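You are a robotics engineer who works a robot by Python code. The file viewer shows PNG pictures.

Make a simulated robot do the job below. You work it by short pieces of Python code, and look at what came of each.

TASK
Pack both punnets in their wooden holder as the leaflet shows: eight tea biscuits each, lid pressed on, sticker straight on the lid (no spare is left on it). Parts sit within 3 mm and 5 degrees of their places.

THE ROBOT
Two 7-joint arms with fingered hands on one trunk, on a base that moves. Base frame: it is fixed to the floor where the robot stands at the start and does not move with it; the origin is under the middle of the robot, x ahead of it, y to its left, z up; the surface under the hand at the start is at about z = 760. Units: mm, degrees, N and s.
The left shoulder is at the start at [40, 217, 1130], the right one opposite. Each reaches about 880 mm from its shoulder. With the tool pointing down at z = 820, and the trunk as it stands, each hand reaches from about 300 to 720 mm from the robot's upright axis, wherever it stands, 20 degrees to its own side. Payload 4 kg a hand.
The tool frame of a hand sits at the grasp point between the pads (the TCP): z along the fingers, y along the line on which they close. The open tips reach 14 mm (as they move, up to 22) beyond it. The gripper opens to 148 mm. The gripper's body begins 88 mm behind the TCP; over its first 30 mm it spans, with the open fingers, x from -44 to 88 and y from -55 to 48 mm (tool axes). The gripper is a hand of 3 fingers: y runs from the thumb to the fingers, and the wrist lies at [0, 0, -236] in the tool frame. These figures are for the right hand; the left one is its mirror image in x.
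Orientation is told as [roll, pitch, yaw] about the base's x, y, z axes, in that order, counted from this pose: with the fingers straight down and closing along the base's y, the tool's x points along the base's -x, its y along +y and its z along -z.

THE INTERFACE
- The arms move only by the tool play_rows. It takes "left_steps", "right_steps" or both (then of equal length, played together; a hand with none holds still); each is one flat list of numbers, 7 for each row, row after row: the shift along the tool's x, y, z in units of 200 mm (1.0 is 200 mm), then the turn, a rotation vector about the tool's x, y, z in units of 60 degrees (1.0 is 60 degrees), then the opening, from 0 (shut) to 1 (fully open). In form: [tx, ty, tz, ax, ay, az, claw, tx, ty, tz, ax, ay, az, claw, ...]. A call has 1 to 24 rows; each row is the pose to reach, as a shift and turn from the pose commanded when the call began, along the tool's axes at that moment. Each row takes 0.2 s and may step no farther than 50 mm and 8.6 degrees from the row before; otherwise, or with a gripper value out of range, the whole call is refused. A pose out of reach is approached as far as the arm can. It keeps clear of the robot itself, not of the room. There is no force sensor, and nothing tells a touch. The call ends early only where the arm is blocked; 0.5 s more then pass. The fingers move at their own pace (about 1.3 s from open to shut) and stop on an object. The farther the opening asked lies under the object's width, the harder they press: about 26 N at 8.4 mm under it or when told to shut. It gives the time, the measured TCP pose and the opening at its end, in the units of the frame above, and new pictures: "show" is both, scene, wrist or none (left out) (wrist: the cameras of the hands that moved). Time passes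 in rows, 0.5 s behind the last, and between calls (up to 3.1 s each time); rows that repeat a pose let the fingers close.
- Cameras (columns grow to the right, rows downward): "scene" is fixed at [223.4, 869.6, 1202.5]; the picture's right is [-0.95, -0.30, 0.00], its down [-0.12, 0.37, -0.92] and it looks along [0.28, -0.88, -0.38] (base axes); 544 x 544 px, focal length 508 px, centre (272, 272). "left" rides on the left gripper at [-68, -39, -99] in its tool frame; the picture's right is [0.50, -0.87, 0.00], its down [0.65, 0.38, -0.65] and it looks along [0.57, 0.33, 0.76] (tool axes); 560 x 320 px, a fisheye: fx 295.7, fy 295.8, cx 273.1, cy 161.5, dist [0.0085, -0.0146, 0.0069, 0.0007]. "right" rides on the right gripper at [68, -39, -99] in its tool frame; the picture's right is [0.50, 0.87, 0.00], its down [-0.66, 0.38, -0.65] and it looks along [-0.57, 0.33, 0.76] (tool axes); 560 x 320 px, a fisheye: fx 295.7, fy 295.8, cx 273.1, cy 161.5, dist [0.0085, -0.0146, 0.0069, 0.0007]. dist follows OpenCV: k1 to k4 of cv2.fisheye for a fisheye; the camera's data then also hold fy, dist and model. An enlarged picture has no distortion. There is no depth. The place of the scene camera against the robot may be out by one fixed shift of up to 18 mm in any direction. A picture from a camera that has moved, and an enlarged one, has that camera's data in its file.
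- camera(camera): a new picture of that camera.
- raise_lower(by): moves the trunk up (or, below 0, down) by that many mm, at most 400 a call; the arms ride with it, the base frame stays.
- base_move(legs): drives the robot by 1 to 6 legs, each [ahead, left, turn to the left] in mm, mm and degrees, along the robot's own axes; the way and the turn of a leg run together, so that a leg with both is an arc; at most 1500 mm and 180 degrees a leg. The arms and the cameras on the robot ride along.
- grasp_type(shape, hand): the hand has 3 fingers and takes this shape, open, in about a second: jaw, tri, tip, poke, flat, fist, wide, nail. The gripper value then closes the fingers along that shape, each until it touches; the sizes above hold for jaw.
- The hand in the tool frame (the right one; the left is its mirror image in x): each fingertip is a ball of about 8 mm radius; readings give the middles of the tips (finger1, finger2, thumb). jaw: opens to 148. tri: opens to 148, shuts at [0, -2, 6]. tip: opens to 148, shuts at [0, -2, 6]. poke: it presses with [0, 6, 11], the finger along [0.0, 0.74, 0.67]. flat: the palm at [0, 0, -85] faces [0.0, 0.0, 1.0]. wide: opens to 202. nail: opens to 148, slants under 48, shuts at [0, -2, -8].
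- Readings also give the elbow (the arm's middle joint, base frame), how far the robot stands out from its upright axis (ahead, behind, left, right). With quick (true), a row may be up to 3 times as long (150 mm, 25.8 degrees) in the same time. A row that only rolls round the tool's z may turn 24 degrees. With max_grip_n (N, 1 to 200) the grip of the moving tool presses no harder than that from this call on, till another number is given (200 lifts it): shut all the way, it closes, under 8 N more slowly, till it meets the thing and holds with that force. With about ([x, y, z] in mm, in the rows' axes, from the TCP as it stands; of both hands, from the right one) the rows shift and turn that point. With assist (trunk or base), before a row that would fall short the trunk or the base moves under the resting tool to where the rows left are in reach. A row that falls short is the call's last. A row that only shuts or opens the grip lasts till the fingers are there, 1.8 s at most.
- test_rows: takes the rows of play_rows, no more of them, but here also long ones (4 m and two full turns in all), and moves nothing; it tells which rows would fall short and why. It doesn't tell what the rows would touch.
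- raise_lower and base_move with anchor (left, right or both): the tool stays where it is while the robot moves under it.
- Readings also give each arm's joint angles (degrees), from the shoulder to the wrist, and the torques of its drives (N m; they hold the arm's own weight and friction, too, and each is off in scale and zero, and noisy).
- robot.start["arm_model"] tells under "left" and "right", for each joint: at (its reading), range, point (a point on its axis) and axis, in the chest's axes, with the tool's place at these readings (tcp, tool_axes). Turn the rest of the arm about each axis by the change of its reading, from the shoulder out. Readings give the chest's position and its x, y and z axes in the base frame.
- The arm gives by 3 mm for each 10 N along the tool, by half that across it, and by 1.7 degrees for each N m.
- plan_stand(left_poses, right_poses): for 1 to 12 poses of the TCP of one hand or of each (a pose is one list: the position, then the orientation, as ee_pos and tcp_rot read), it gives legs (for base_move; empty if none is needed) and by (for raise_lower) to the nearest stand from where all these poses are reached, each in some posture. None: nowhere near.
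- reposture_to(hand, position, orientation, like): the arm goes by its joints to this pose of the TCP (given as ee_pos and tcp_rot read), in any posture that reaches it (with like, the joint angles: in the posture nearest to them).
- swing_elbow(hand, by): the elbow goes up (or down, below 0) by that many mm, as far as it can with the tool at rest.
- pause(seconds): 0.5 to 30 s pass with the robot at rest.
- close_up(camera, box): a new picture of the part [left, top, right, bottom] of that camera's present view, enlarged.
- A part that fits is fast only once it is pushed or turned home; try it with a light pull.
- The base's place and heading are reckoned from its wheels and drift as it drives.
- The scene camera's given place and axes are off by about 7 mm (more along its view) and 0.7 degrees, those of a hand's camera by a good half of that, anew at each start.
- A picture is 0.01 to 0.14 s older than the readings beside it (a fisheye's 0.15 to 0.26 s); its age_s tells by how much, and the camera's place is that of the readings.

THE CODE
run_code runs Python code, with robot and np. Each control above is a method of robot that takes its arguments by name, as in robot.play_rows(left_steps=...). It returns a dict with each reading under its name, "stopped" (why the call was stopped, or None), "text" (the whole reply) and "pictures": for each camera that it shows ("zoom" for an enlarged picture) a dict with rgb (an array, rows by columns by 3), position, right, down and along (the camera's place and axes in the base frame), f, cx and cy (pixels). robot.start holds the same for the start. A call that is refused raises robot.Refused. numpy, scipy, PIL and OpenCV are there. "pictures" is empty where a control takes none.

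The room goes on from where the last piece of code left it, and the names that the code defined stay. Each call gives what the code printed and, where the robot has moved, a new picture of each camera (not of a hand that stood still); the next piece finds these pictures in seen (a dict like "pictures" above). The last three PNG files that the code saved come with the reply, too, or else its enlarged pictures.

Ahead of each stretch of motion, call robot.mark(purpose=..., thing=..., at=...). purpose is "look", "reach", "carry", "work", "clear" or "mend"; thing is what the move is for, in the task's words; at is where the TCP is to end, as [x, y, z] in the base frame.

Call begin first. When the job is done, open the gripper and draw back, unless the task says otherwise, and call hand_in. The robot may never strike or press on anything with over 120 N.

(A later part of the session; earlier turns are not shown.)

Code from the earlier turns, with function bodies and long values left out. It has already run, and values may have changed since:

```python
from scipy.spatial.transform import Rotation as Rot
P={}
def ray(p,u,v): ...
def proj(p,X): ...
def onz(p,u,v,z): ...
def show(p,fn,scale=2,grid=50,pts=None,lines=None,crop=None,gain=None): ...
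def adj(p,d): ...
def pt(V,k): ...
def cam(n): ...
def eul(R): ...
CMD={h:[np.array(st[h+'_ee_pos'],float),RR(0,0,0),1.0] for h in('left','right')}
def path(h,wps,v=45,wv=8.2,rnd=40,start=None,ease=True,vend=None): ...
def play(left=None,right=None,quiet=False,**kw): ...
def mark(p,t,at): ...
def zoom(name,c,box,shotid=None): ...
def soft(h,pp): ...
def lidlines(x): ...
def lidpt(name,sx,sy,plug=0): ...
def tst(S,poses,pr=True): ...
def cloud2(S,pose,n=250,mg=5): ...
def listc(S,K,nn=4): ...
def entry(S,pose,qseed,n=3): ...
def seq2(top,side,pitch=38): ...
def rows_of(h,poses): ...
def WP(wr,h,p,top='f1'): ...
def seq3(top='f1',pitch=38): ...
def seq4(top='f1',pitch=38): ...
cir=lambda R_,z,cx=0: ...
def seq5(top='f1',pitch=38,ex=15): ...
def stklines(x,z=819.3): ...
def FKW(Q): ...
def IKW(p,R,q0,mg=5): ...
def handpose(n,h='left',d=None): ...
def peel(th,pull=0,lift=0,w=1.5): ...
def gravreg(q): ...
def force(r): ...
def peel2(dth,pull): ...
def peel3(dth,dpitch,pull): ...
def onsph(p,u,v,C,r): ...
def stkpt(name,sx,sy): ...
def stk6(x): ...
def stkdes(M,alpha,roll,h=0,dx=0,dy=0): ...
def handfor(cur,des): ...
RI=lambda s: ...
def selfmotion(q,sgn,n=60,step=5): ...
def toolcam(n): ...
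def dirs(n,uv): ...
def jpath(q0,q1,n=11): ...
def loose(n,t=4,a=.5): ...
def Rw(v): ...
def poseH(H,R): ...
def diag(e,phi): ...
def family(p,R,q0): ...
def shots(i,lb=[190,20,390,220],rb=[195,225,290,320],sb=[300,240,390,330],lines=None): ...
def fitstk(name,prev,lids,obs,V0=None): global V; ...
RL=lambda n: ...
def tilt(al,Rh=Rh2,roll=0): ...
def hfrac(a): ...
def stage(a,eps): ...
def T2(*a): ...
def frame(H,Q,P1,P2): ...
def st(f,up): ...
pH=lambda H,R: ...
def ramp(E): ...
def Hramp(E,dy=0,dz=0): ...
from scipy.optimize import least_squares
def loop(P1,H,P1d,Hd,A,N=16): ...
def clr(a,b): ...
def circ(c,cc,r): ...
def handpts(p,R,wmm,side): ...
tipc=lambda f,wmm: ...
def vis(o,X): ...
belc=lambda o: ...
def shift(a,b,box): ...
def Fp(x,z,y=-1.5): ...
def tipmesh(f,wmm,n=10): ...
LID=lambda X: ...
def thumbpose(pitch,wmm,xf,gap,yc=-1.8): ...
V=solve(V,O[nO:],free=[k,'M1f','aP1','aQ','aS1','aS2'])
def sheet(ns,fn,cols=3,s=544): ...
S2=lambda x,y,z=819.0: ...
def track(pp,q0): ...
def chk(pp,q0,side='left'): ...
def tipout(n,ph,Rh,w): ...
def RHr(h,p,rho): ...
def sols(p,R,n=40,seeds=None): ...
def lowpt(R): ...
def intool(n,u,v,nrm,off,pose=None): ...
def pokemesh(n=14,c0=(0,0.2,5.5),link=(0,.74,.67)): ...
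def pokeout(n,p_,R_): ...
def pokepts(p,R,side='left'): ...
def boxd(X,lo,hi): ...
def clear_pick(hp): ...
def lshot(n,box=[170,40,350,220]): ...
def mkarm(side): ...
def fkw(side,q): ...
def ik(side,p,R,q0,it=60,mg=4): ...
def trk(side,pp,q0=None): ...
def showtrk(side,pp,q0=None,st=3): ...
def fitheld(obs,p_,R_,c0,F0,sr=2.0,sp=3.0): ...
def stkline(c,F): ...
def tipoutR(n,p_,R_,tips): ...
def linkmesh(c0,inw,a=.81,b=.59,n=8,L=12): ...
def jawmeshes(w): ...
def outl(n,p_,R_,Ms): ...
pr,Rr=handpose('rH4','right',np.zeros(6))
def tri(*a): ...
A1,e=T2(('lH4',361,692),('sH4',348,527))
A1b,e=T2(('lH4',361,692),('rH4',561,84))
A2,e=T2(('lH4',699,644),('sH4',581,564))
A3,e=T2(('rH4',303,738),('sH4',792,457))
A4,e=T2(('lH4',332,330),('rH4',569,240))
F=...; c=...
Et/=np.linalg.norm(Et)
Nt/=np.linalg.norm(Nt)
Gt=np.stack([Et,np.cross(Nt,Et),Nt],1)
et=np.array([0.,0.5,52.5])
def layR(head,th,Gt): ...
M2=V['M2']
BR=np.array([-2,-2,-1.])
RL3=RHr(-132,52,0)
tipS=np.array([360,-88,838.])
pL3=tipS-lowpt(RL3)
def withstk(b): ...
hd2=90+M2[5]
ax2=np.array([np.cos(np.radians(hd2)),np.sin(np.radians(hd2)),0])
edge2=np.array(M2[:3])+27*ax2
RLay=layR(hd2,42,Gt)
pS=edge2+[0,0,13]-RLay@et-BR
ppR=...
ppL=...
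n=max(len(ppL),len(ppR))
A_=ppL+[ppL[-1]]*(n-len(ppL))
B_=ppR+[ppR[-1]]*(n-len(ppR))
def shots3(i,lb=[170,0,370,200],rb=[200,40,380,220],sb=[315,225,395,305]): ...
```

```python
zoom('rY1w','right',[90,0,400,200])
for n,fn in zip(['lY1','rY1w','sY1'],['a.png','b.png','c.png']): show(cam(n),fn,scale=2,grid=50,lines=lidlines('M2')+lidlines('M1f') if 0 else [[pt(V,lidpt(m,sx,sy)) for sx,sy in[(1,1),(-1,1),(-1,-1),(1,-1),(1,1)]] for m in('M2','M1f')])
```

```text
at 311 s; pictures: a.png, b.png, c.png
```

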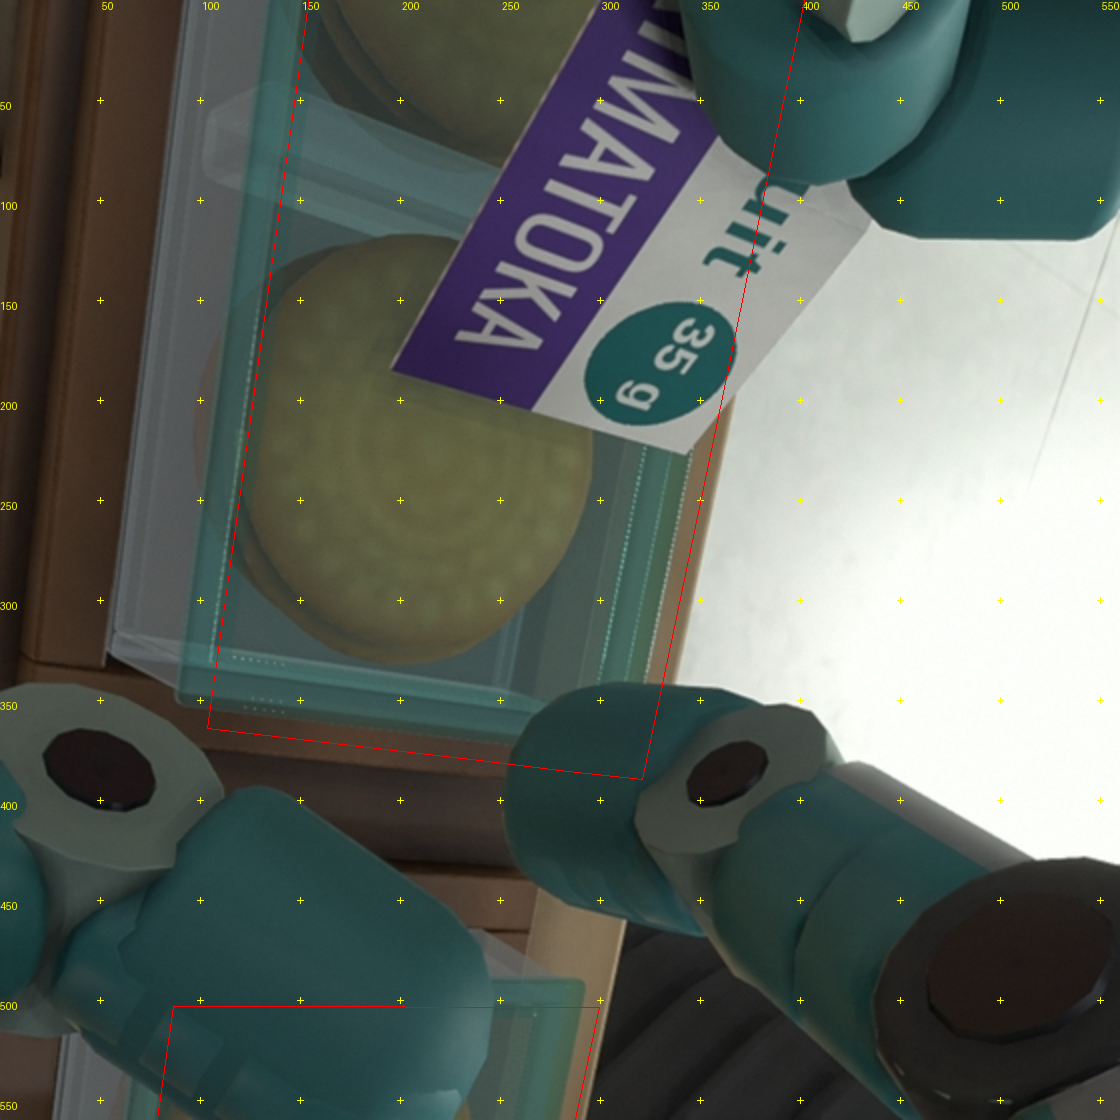

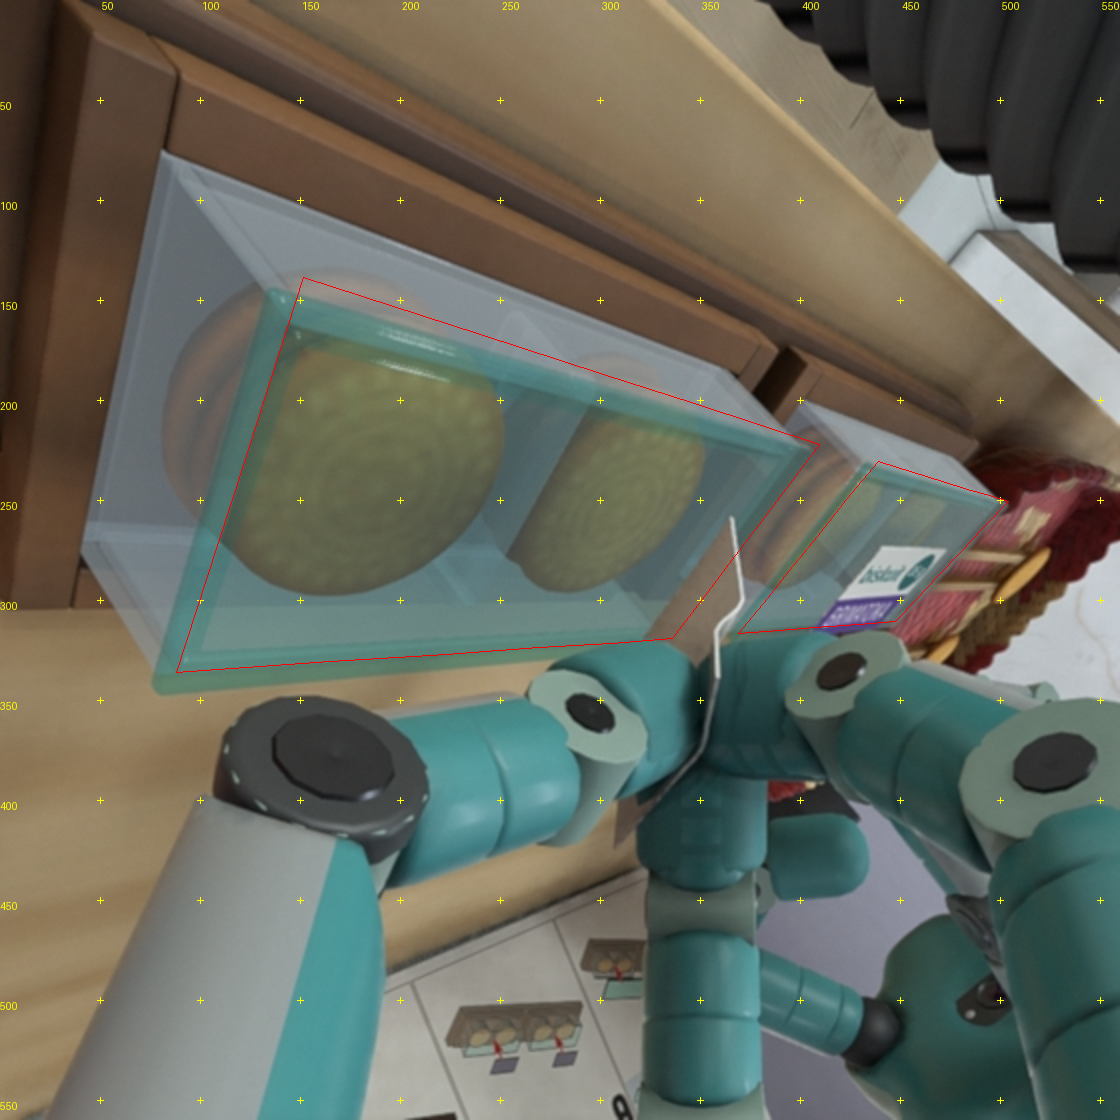

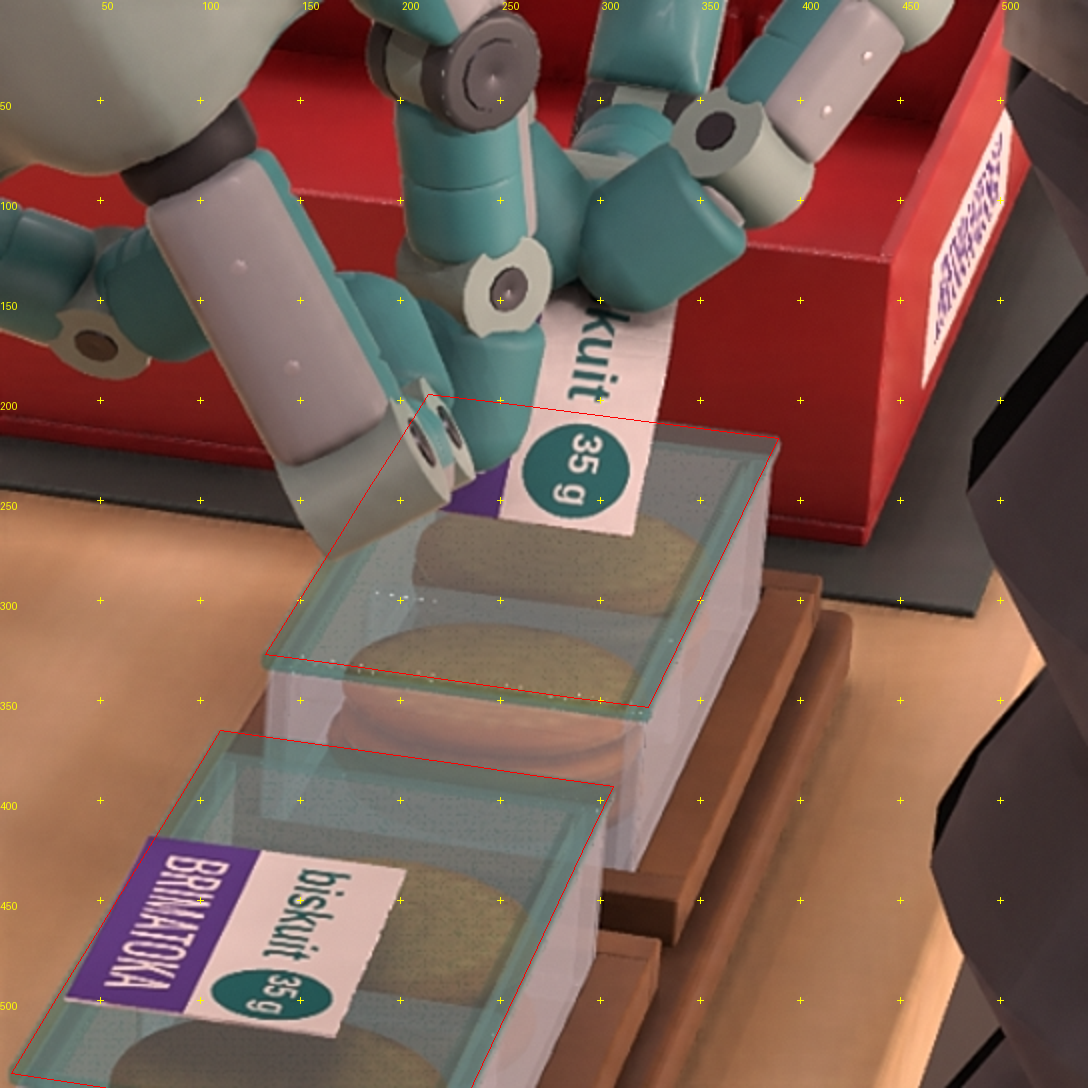

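```python
zoom('lY1b','left',[150,200,270,320]); show(cam('lY1b'),'a.png',scale=2,grid=50)
zoom('rY1b','right',[85,0,215,130]); show(cam('rY1b'),'b.png',scale=2,grid=50)
zoom('lY1c','left',[165,45,315,195]); show(cam('lY1c'),'c.png',scale=2,grid=50,gain=2)
print(V['M1f'],V['aP1'],V['aQ'],V['aS1'],V['aS2'])
```

```text
[356.18   7.06 804.49  -0.43   0.02  -1.19] [347.73  43.21 805.45] [383.91  43.7  805.47] [368.04  43.45 805.51] [368.85 -10.92 805.55]
at 311 s; pictures: a.png, b.png, c.png
```

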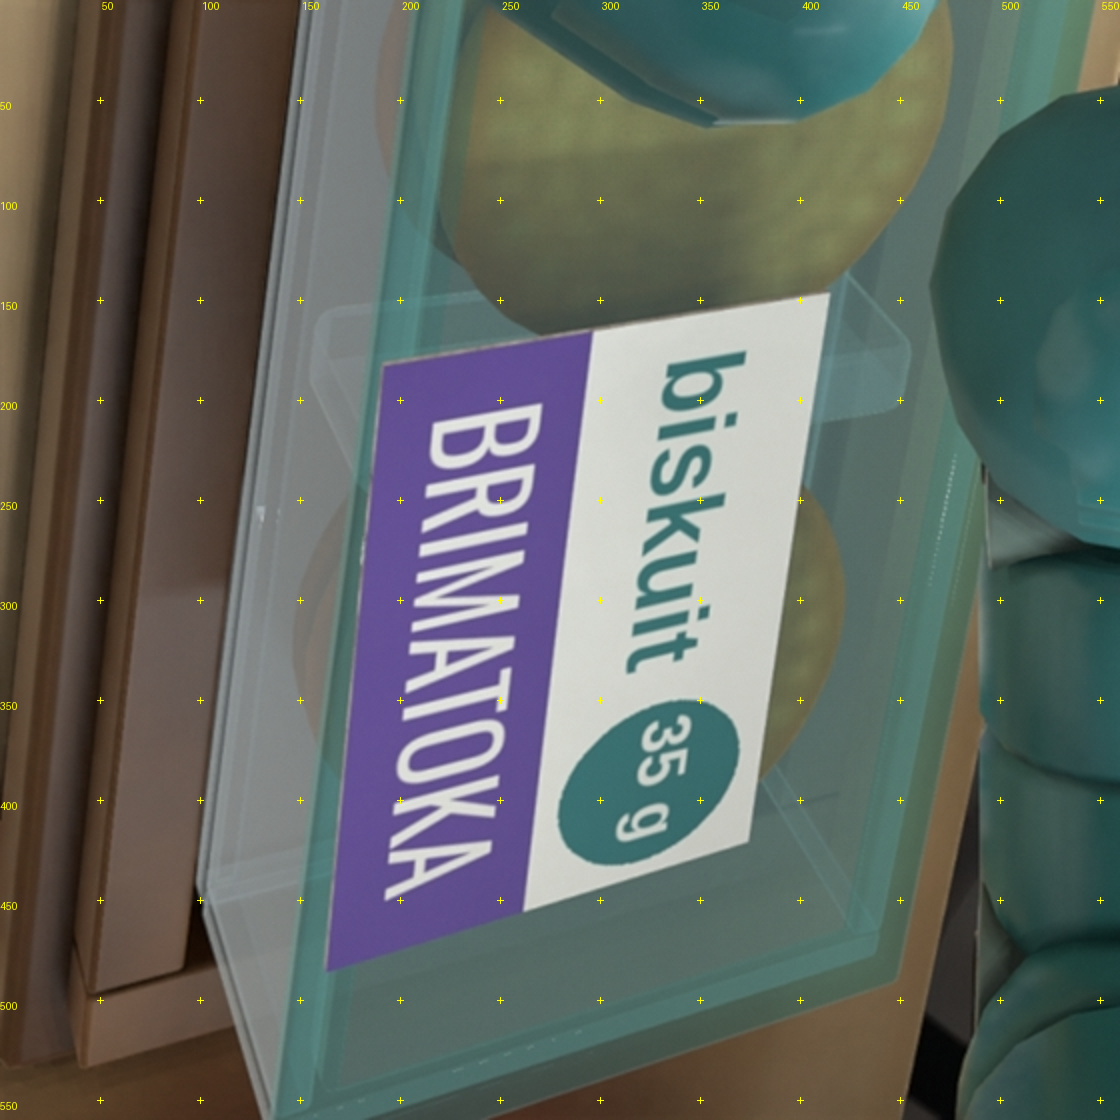

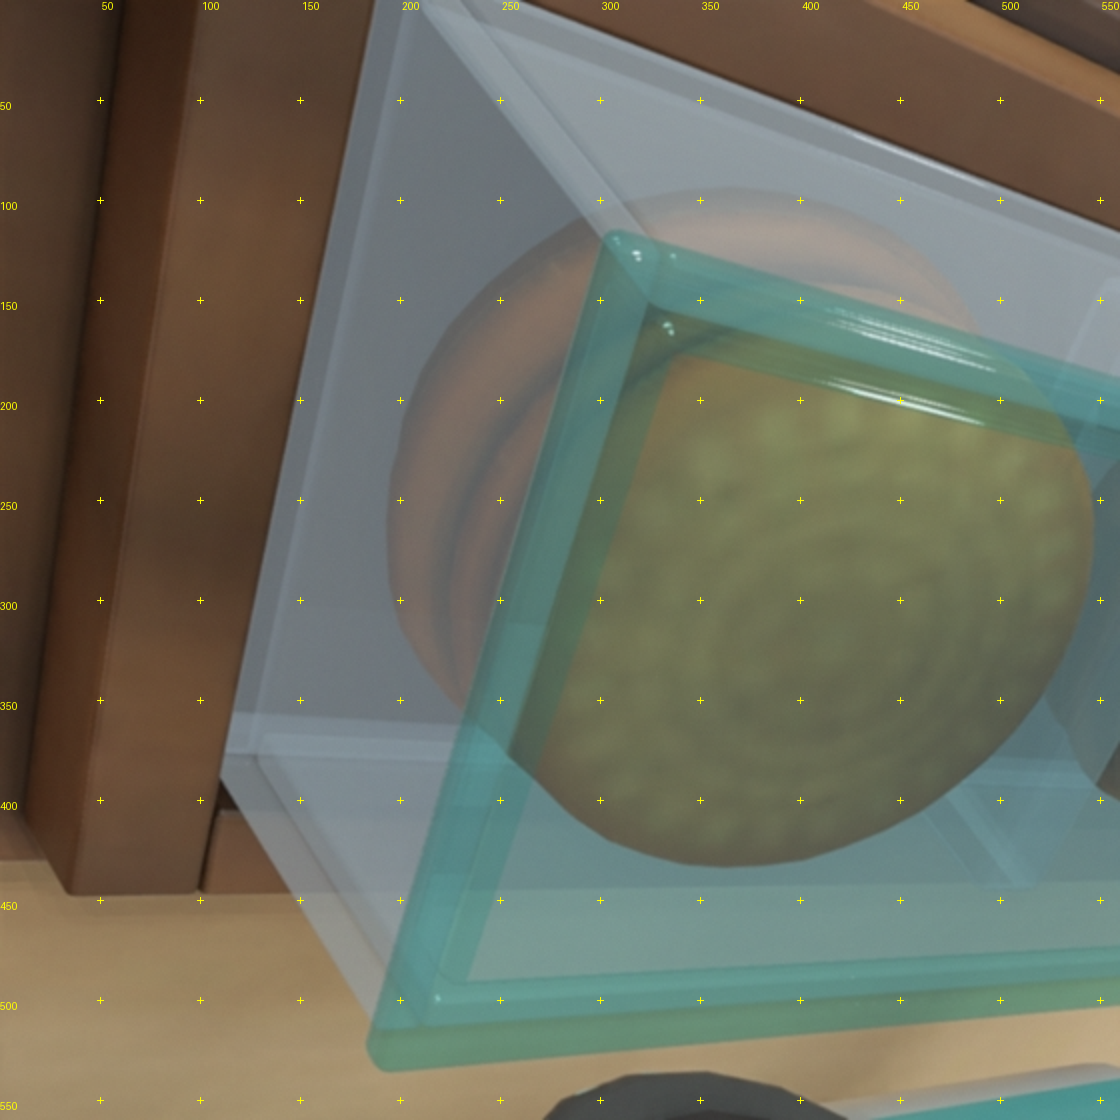

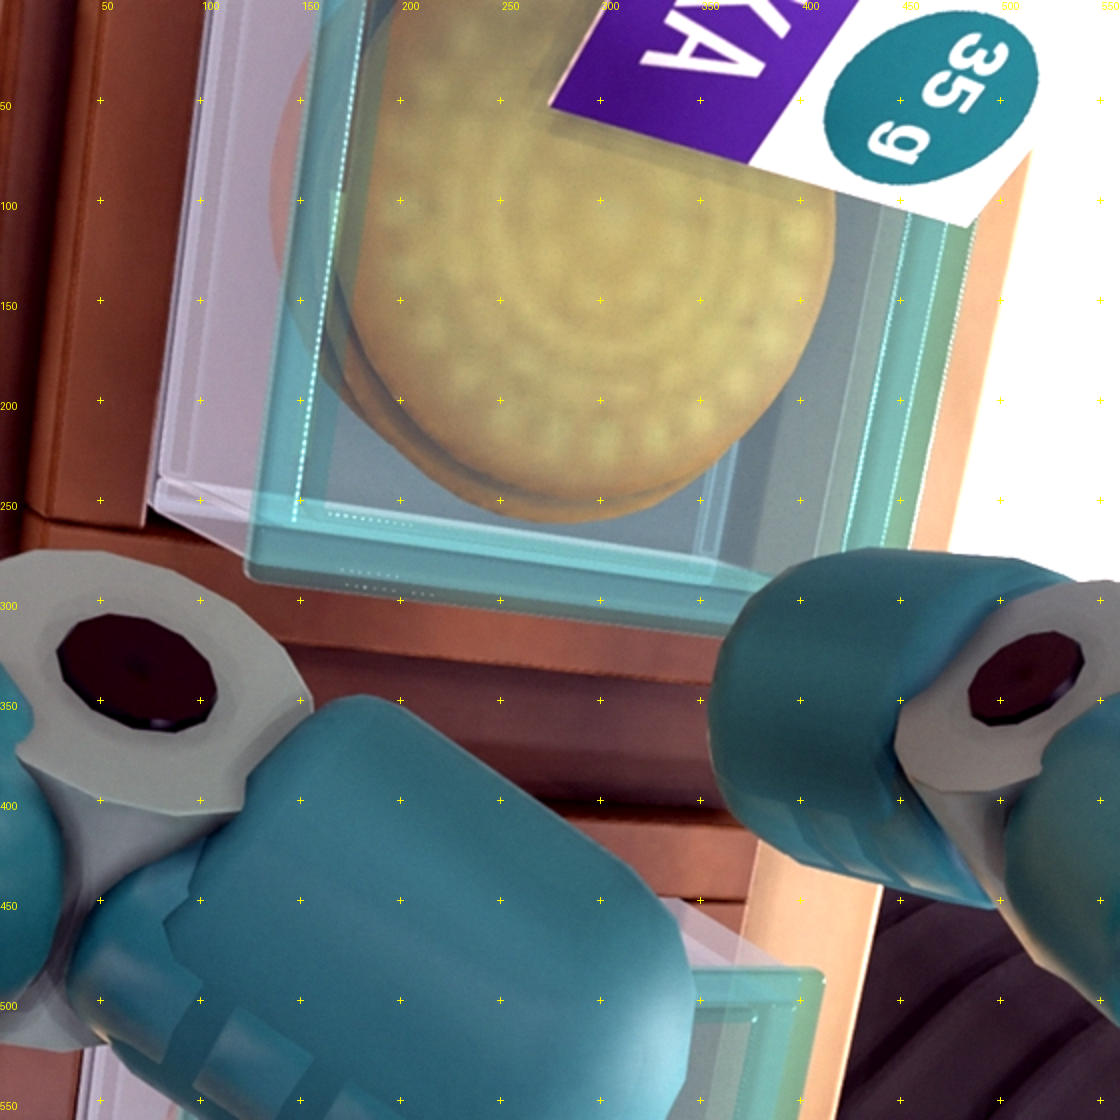

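```python
S1c=dict(P1=[347.73,43.21,805.45],Q=[383.91,43.7,805.47],H=[384.75,-10.6,805.5],P2=[348.55,-11.15,805.5])
LC=lambda m,sx,sy:np.array(pt(V,lidpt(m,sx,sy)))
def tie(obs,lines=(),t=4,a=.6):
    """obs: (pic,X,u,v[,sig]) at 2x; refine that shot's camera pose"""
    n0=obs[0][0] if obs else lines[0][0]; k='n_'+P[n0]['shot']; base=V[n0[0]]
    def f(x):
        r=[]
        for o in obs:
            r+=list((proj(adj(P[o[0]],base+x),np.array(o[1],float))[0]-[o[2]/2,o[3]/2])/(o[4] if len(o)>4 else 1.2))
        for n,A,B,u,v in lines:
            q=proj(adj(P[n],base+x),np.array([A,B],float)); d=q[1]-q[0]; d/=np.linalg.norm(d); e=np.array([u/2,v/2])-q[0]; r.append((d[0]*e[1]-d[1]*e[0])/1.0)
        return np.r_[r,x[:3]/t,x[3:]/a]
    s=least_squares(f,np.zeros(6),loss='soft_l1',f_scale=1.5); V[k]=s.x; print(k,s.x.round(2),s.fun[:-6].round(1))
tie([('lY1b',S1c['H'],383,364),('lY1b',S1c['P2'],830,293),('lY1b',S1c['P1'],748,841),('lY1b',S1c['Q'],326,972),('lY1b',LC('M1f',-1,1),899,983,2),('lY1c',LC('M2',1,1),258,581,2),('lY1c',LC('M1f',-1,-1),827,970,2)],
    [('lY1c',LC('M2',-1,1),LC('M2',-1,-1),977,220),('lY1c',LC('M2',-1,1),LC('M2',-1,-1),912,548),('lY1c',LC('M2',1,1),LC('M2',-1,1),720,634)])
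tie([('rY1b',LC('M2',-1,-1),630,262,3),('rY1b',LC('M2',1,-1),380,1074,2),('rY1',LC('M2',-1,1),698,82,2),('rY1',LC('M1f',-1,-1),812,112,2),('rY1',LC('M1f',-1,1),1085,190,2),('rY1',S1c['P2'],836,270),('rY1',S1c['P1'],964,273)],
    [('rY1b',LC('M2',1,1),LC('M2',1,-1),1100,1008)])
W_,e=T2(('lY1',686,455),('rY1',539,210),('sY1',634,535)); print('white far',W_,e)
Bd,e=T2(('lY1',531,410),('sY1',501,517)); print('boundary',Bd,e)
pr,Rr=handpose('rY1','right',np.zeros(6)); print(pr-CMD['right'][0],eul(Rr))
ex2=np.cross(ax2,[0,0,1.]); print('target white',edge2-17.95*ex2,'purple',edge2+17.95*ex2)
def fitfar(obs,lines,e0,G0,sp=3,sr=4):
    """far part as a rigid plate: e = middle of far edge, G=[E,Lat,N]; points (back, across): across + = purple"""
    def un(x): return e0+x[:3],Rot.from_rotvec(np.radians(x[3:])).as_matrix()@G0
    def X(e,G,b,a): return e-b*G[:,0]+a*G[:,1]
    def f(x):
        e,G=un(x); r=[]
        for n,b,a,u,v in obs: r+=list((proj(cam(n),X(e,G,b,a))[0]-[u/2,v/2])/(1.5 if n[0]=='s' else 1.))
        for n,a,u,v in lines:
            q=proj(cam(n),np.array([X(e,G,0,a),X(e,G,30,a)])); d=q[1]-q[0]; d/=np.linalg.norm(d); w=np.array([u/2,v/2])-q[0]; r.append(d[0]*w[1]-d[1]*w[0])
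        return np.r_[r,x[:3]/sp,x[3:]/sr]
    s=least_squares(f,np.zeros(6)); e,G=un(s.x); print('res',s.fun[:-6].round(1))
    print('edge',e.round(2),'off (across,along,up)',np.round([(e-edge2)@ex2,(e-edge2)@ax2,e[2]-edge2[2]],2),'axis heading %.1f slope %.1f edge heading %.1f edge tilt %.1f'%(np.degrees(np.arctan2(G[1,0],G[0,0])),-np.degrees(np.arcsin(G[2,0])),np.degrees(np.arctan2(G[1,1],G[0,1])),np.degrees(np.arcsin(G[2,1]))))
    return e,G
G0=Rr@Gt; print(G0.round(2))
eF,GF=fitfar([('lY1',0,17.95,391,369),('lY1',0,-17.95,686,455),('rY1',0,-17.95,539,210),('sY1',0,-17.95,634,535),('lY1',0,2.1,531,410),('sY1',0,2.1,501,517)],
  [('lY1',17.95,520,137),('lY1',2.1,718,140),('lY1',-17.95,868,232),('sY1',-17.95,672,335),('rY1',-17.95,560,372)],pr+Rr@et,G0)
```

```text
n_tl311.2 [ 1.75  1.23  2.31 -0.43 -0.06  0.15] [-0.9 -0.6  0.3 -1.9  1.3  0.4  0.1  0.8 -1.2 -1.   0.1 -0.3  0.4  3.1 -0.3  0.5 -0.6]
n_tr311.2 [ 1.81 -3.29  1.64 -0.12 -0.17  0.39] [-0.6 -0.3  0.5  0.   0.3  0.6  1.6  0.7 -0.9 -0.8 -1.1  0.   0.6  0.2 -0.2]
white far [ 335.12 -116.89  816.93] [0.3, 0.2, 0.3]
boundary [ 355.29 -117.35  817.21] [0.2, 0.2]
[-1.72 -0.66 -2.22] [46.7  -2.88  0.71]
target white [ 336.11 -113.08  804.75] purple [ 372.01 -113.89  804.75]
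[[ 0.02  1.   -0.03]
 [ 0.74 -0.03 -0.67]
 [-0.67 -0.01 -0.74]]
res [-0.3  0.4  0.2 -0.8  0.2  0.8 -0.5  1.   0.2 -0.2 -0.4  1.1 -0.8  1.6  0.9 -1.1  1.6]
edge [ 353.15 -117.31  816.81] off (across,along,up) [-0.83 -3.84 12.06] axis heading 88.5 slope 45.0 edge heading -1.5 edge tilt 0.1
at 311 s; pictures: none, as the robot has not moved
```

```python
c0,Rc,w_=CMD['right']; K0=eF-36*GF[:,0]; print(K0)
def dK(dy,dz): return c0+ax2*dy+ex2*0.8+[0,0,dz]
pp=[(dK(a,b),Rc,w_) for a,b in[(3,-3),(6,-7.5),(7.1,-11.5),(4.1,-15),(1.5,-18.2),(-0.7,-21.6),(-2.5,-24.6),(-2.5,-24.6)]]
mark('carry','sticker 2',pp[-1][0])
r=play(right=pp)
shots3('Y2')
```

```text
[ 352.47 -142.77  842.25]
right t 313.7 pos [354.4, -155.4, 829.0] err [-1.23 -2.75 -0.67] rot [46.8, -3.3, 1.6] w 8.2 tips [[6.4, 4.3, 2.8], [-4.7, 3.5, 2.8], [0.1, -7.3, 3.7]] q [84.3, 19.8, -110.5, 57.3, -63.1, 94.6, 37.0] elb [94.7, -260.9, 1088.1]
at 314 s; pictures: scene, right, a.png, b.png, c.png
```

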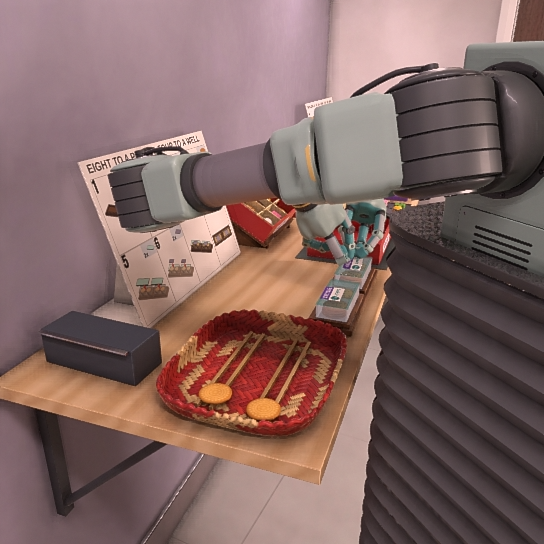

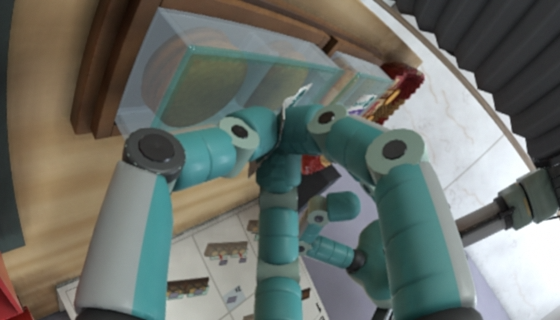

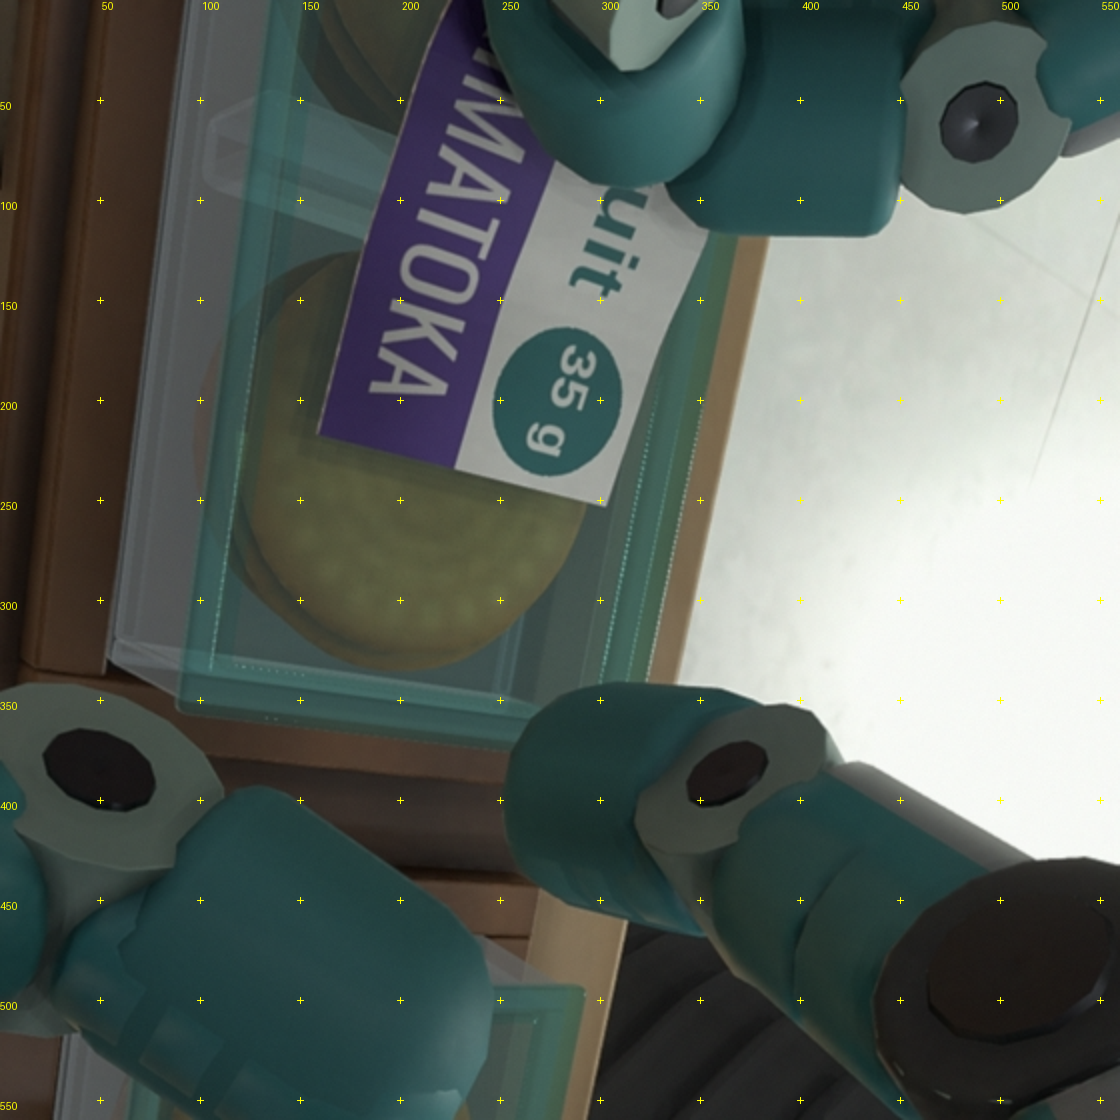

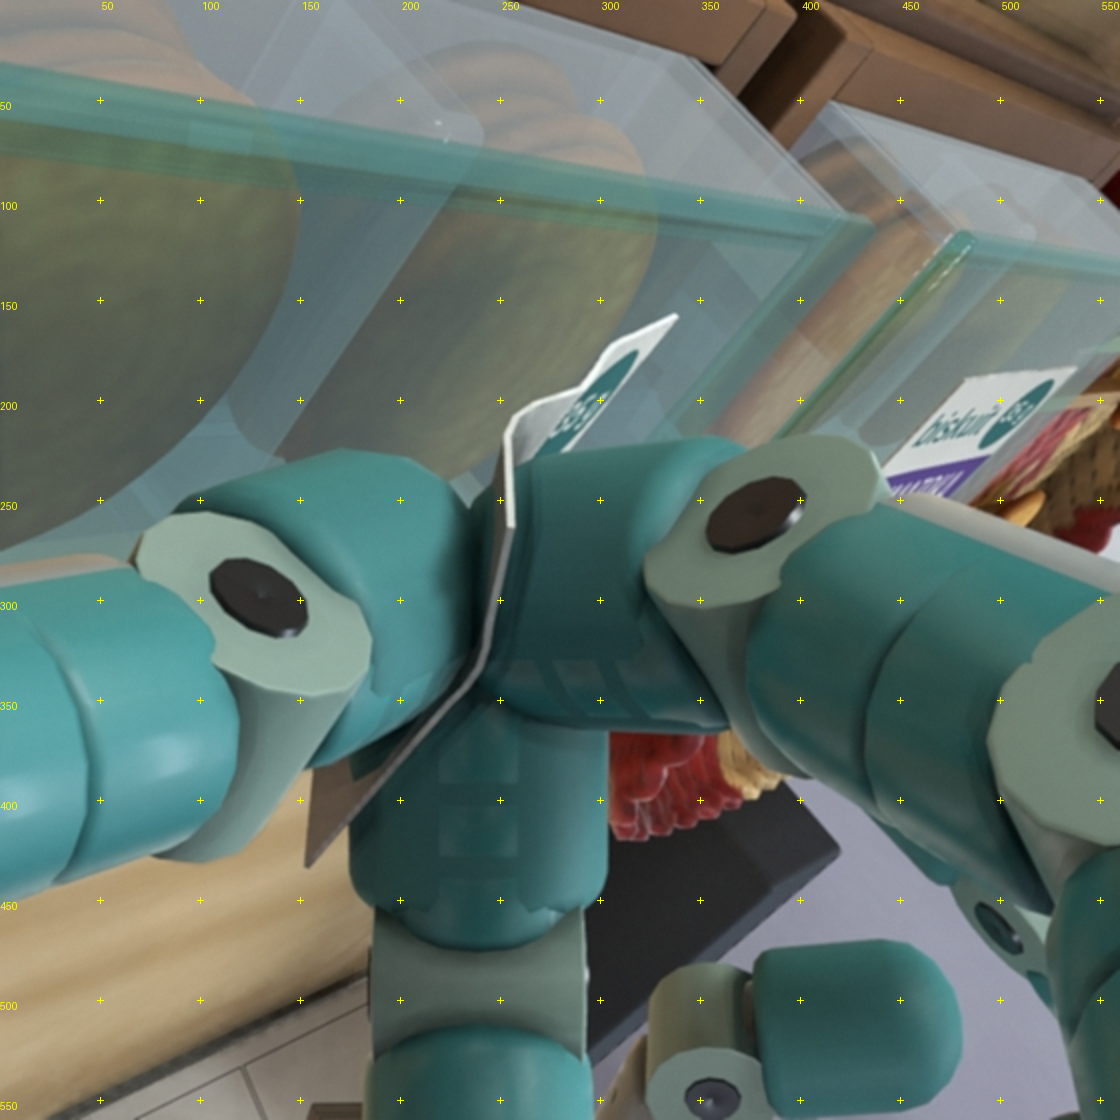

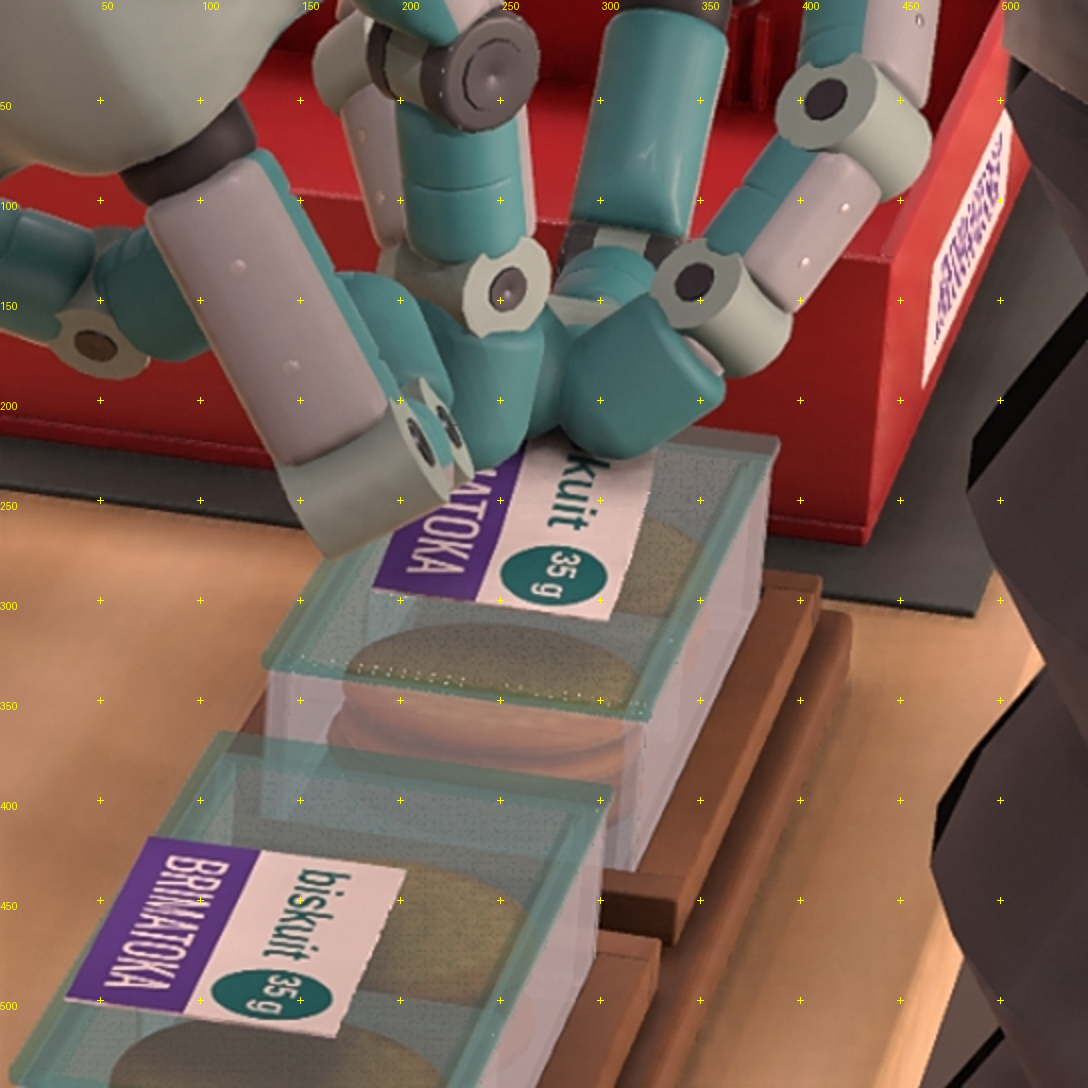

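```python
zoom('lY2b','left',[150,200,270,320]); 
# shift of the sticker-1 patch between the two close-ups, by correlation
import cv2
def shift(a,b,box):
    A=cv2.cvtColor(P[a]['rgb'],cv2.COLOR_RGB2GRAY).astype(np.float32); B=cv2.cvtColor(P[b]['rgb'],cv2.COLOR_RGB2GRAY).astype(np.float32)
    x0,y0,x1,y1=[int(v/2) for v in box]; m=cv2.matchTemplate(B,A[y0:y1,x0:x1],cv2.TM_CCOEFF_NORMED); _,mx,_,l=cv2.minMaxLoc(m); x,y=l
    dx=(m[y,x-1]-m[y,x+1])/(2*(m[y,x-1]-2*m[y,x]+m[y,x+1])); dy=(m[y-1,x]-m[y+1,x])/(2*(m[y-1,x]-2*m[y,x]+m[y+1,x]))
    return 2*np.array([x+dx-x0,y+dy-y0])
obs=[]
for k,(u,v) in dict(H=(383,364),P2=(830,293),P1=(748,841),Q=(326,972)).items():
    d=shift('lY1b','lY2b',[u-50,v-50,u+50,v+50]); obs.append(('lY2b',S1c[k],u+d[0],v+d[1])); print(d)
tie(obs+[('lY2',LC('M2',1,1),187,712,1.5),('lY2',LC('M1f',-1,-1),586,986,1.5)],[('lY2',LC('M2',-1,1),LC('M2',-1,-1),697,440),('lY2',LC('M2',-1,1),LC('M2',-1,-1),646,682),('lY2',LC('M2',1,1),LC('M2',-1,1),505,749)])
def rel2(X): X=np.array(X); return np.round([(X-edge2)@ex2,(X-edge2)@ax2,X[2]-edge2[2]],2)
for nm,a,b in [('purple',(318,434),(372,588)),('white',(606,506),(608,620)),('bound',(454,468),(475,601))]:
    X,e=T2(('lY2',*a),('sY2',*b)); print(nm,rel2(X),e,'| left only',rel2(onz(cam('lY2'),a[0]/2,a[1]/2,805.5)),'| scene only',rel2(onz(cam('sY2'),b[0]/2,b[1]/2,805.5)))
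pl,Rl=handpose('lY2'); print('left tip',pl+lowpt(Rl),pl-CMD['left'][0])
# shape along the colour boundary
for u,v in [(475,400),(500,310),(528,235),(555,162)]:
    o,d=ray(cam('lY2'),u/2,v/2); X=o+d*((edge2+2.1*ex2-o)@ex2)/(d@ex2); print(rel2(X))
```

```text
[ 0.4  11.74]
[ 0.74 10.73]
[ 0.75 10.68]
[ 0.36 12.82]
n_tl313.7 [ 0.67  0.56  1.98 -0.42  0.33  0.18] [-0.6 -0.4 -0.  -2.2  0.5 -0.1 -0.1  0.5 -0.   0.2  0.4  2.9  0.2 -0.5 -0.5]
purple [18.94  1.74  0.59] [0.1, 0.1] | left only [19.09  1.78  0.75] | scene only [18.81  2.05  0.75]
white [-17.     1.93   0.72] [0.0, 0.0] | left only [-16.96   1.94   0.75] | scene only [-17.02   2.     0.75]
bound [3.19 1.82 0.78] [0.1, 0.1] | left only [3.26 1.85 0.75] | scene only [3.16 1.64 0.75]
left tip [357.01 -86.07 836.32] [-2.89  2.19 -1.64]
[ 2.1  -5.48  0.68]
[  2.1  -14.54   2.77]
[  2.1  -21.65   5.91]
[  2.1  -28.22   8.76]
at 314 s; pictures: 710_zoom.png
```

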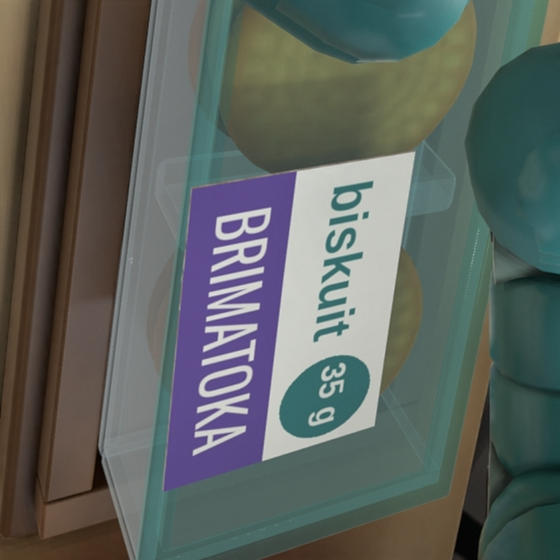

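```python
BL=pl-CMD['left'][0]; lo_=lowpt(Rl)
c0,Rc,w_=CMD['right']; c1=c0-ex2*0.9
def tipcmd(along,z,across=0): return edge2+ax2*along+ex2*across+[0,0,z-edge2[2]]-lo_-BL
ppL=path('left',[(tipcmd(-3.5,818),None,None)],v=14)+[(tipcmd(a,z),RL3,0.) for a,z in[(-6.5,812),(-8.5,808.5),(-10,805.5),(-10.5,803),(-10.5,800.5),(-10.5,800.5)]]
pr_=c1+[-1.7,-1.2,-2]
print([round(clr(pokepts(a[0]+BL,a[1]),handpts(pr_,Rc,2,'right'))) for a in ppL])
mark('work','sticker 2',ppL[-1][0])
r=play(left=ppL,right=[(c1,Rc,w_)])
shots3('Y3',lb=[170,30,370,230])
```

```text
[39, 27, 16, 12, 9, 6, 5, 4, 4, 4]
left t 315.8 pos [362.4, -119.2, 817.9] err [0.64 0.62 2.72] rot [-38.1, 0.0, -41.9] w 0.0 tips [[-17.0, 9.0, -32.8], [16.1, 9.3, -32.6], [-0.3, -0.3, 5.6]] q [69.1, 29.7, -83.9, 100.3, -111.8, 61.9, -39.2] elb [543.0, 256.1, 1018.0]
right t 315.8 pos [354.5, -154.6, 831.1] err [-0.23 -1.97  1.43] rot [46.8, -3.5, 1.5] w 8.2 tips [[6.4, 4.3, 2.8], [-4.7, 3.5, 2.8], [0.1, -7.3, 3.7]] q [84.4, 20.0, -110.4, 57.8, -63.1, 94.4, 37.3] elb [92.5, -261.7, 1088.4]
at 316 s; pictures: scene, left, a.png, b.png, c.png
```

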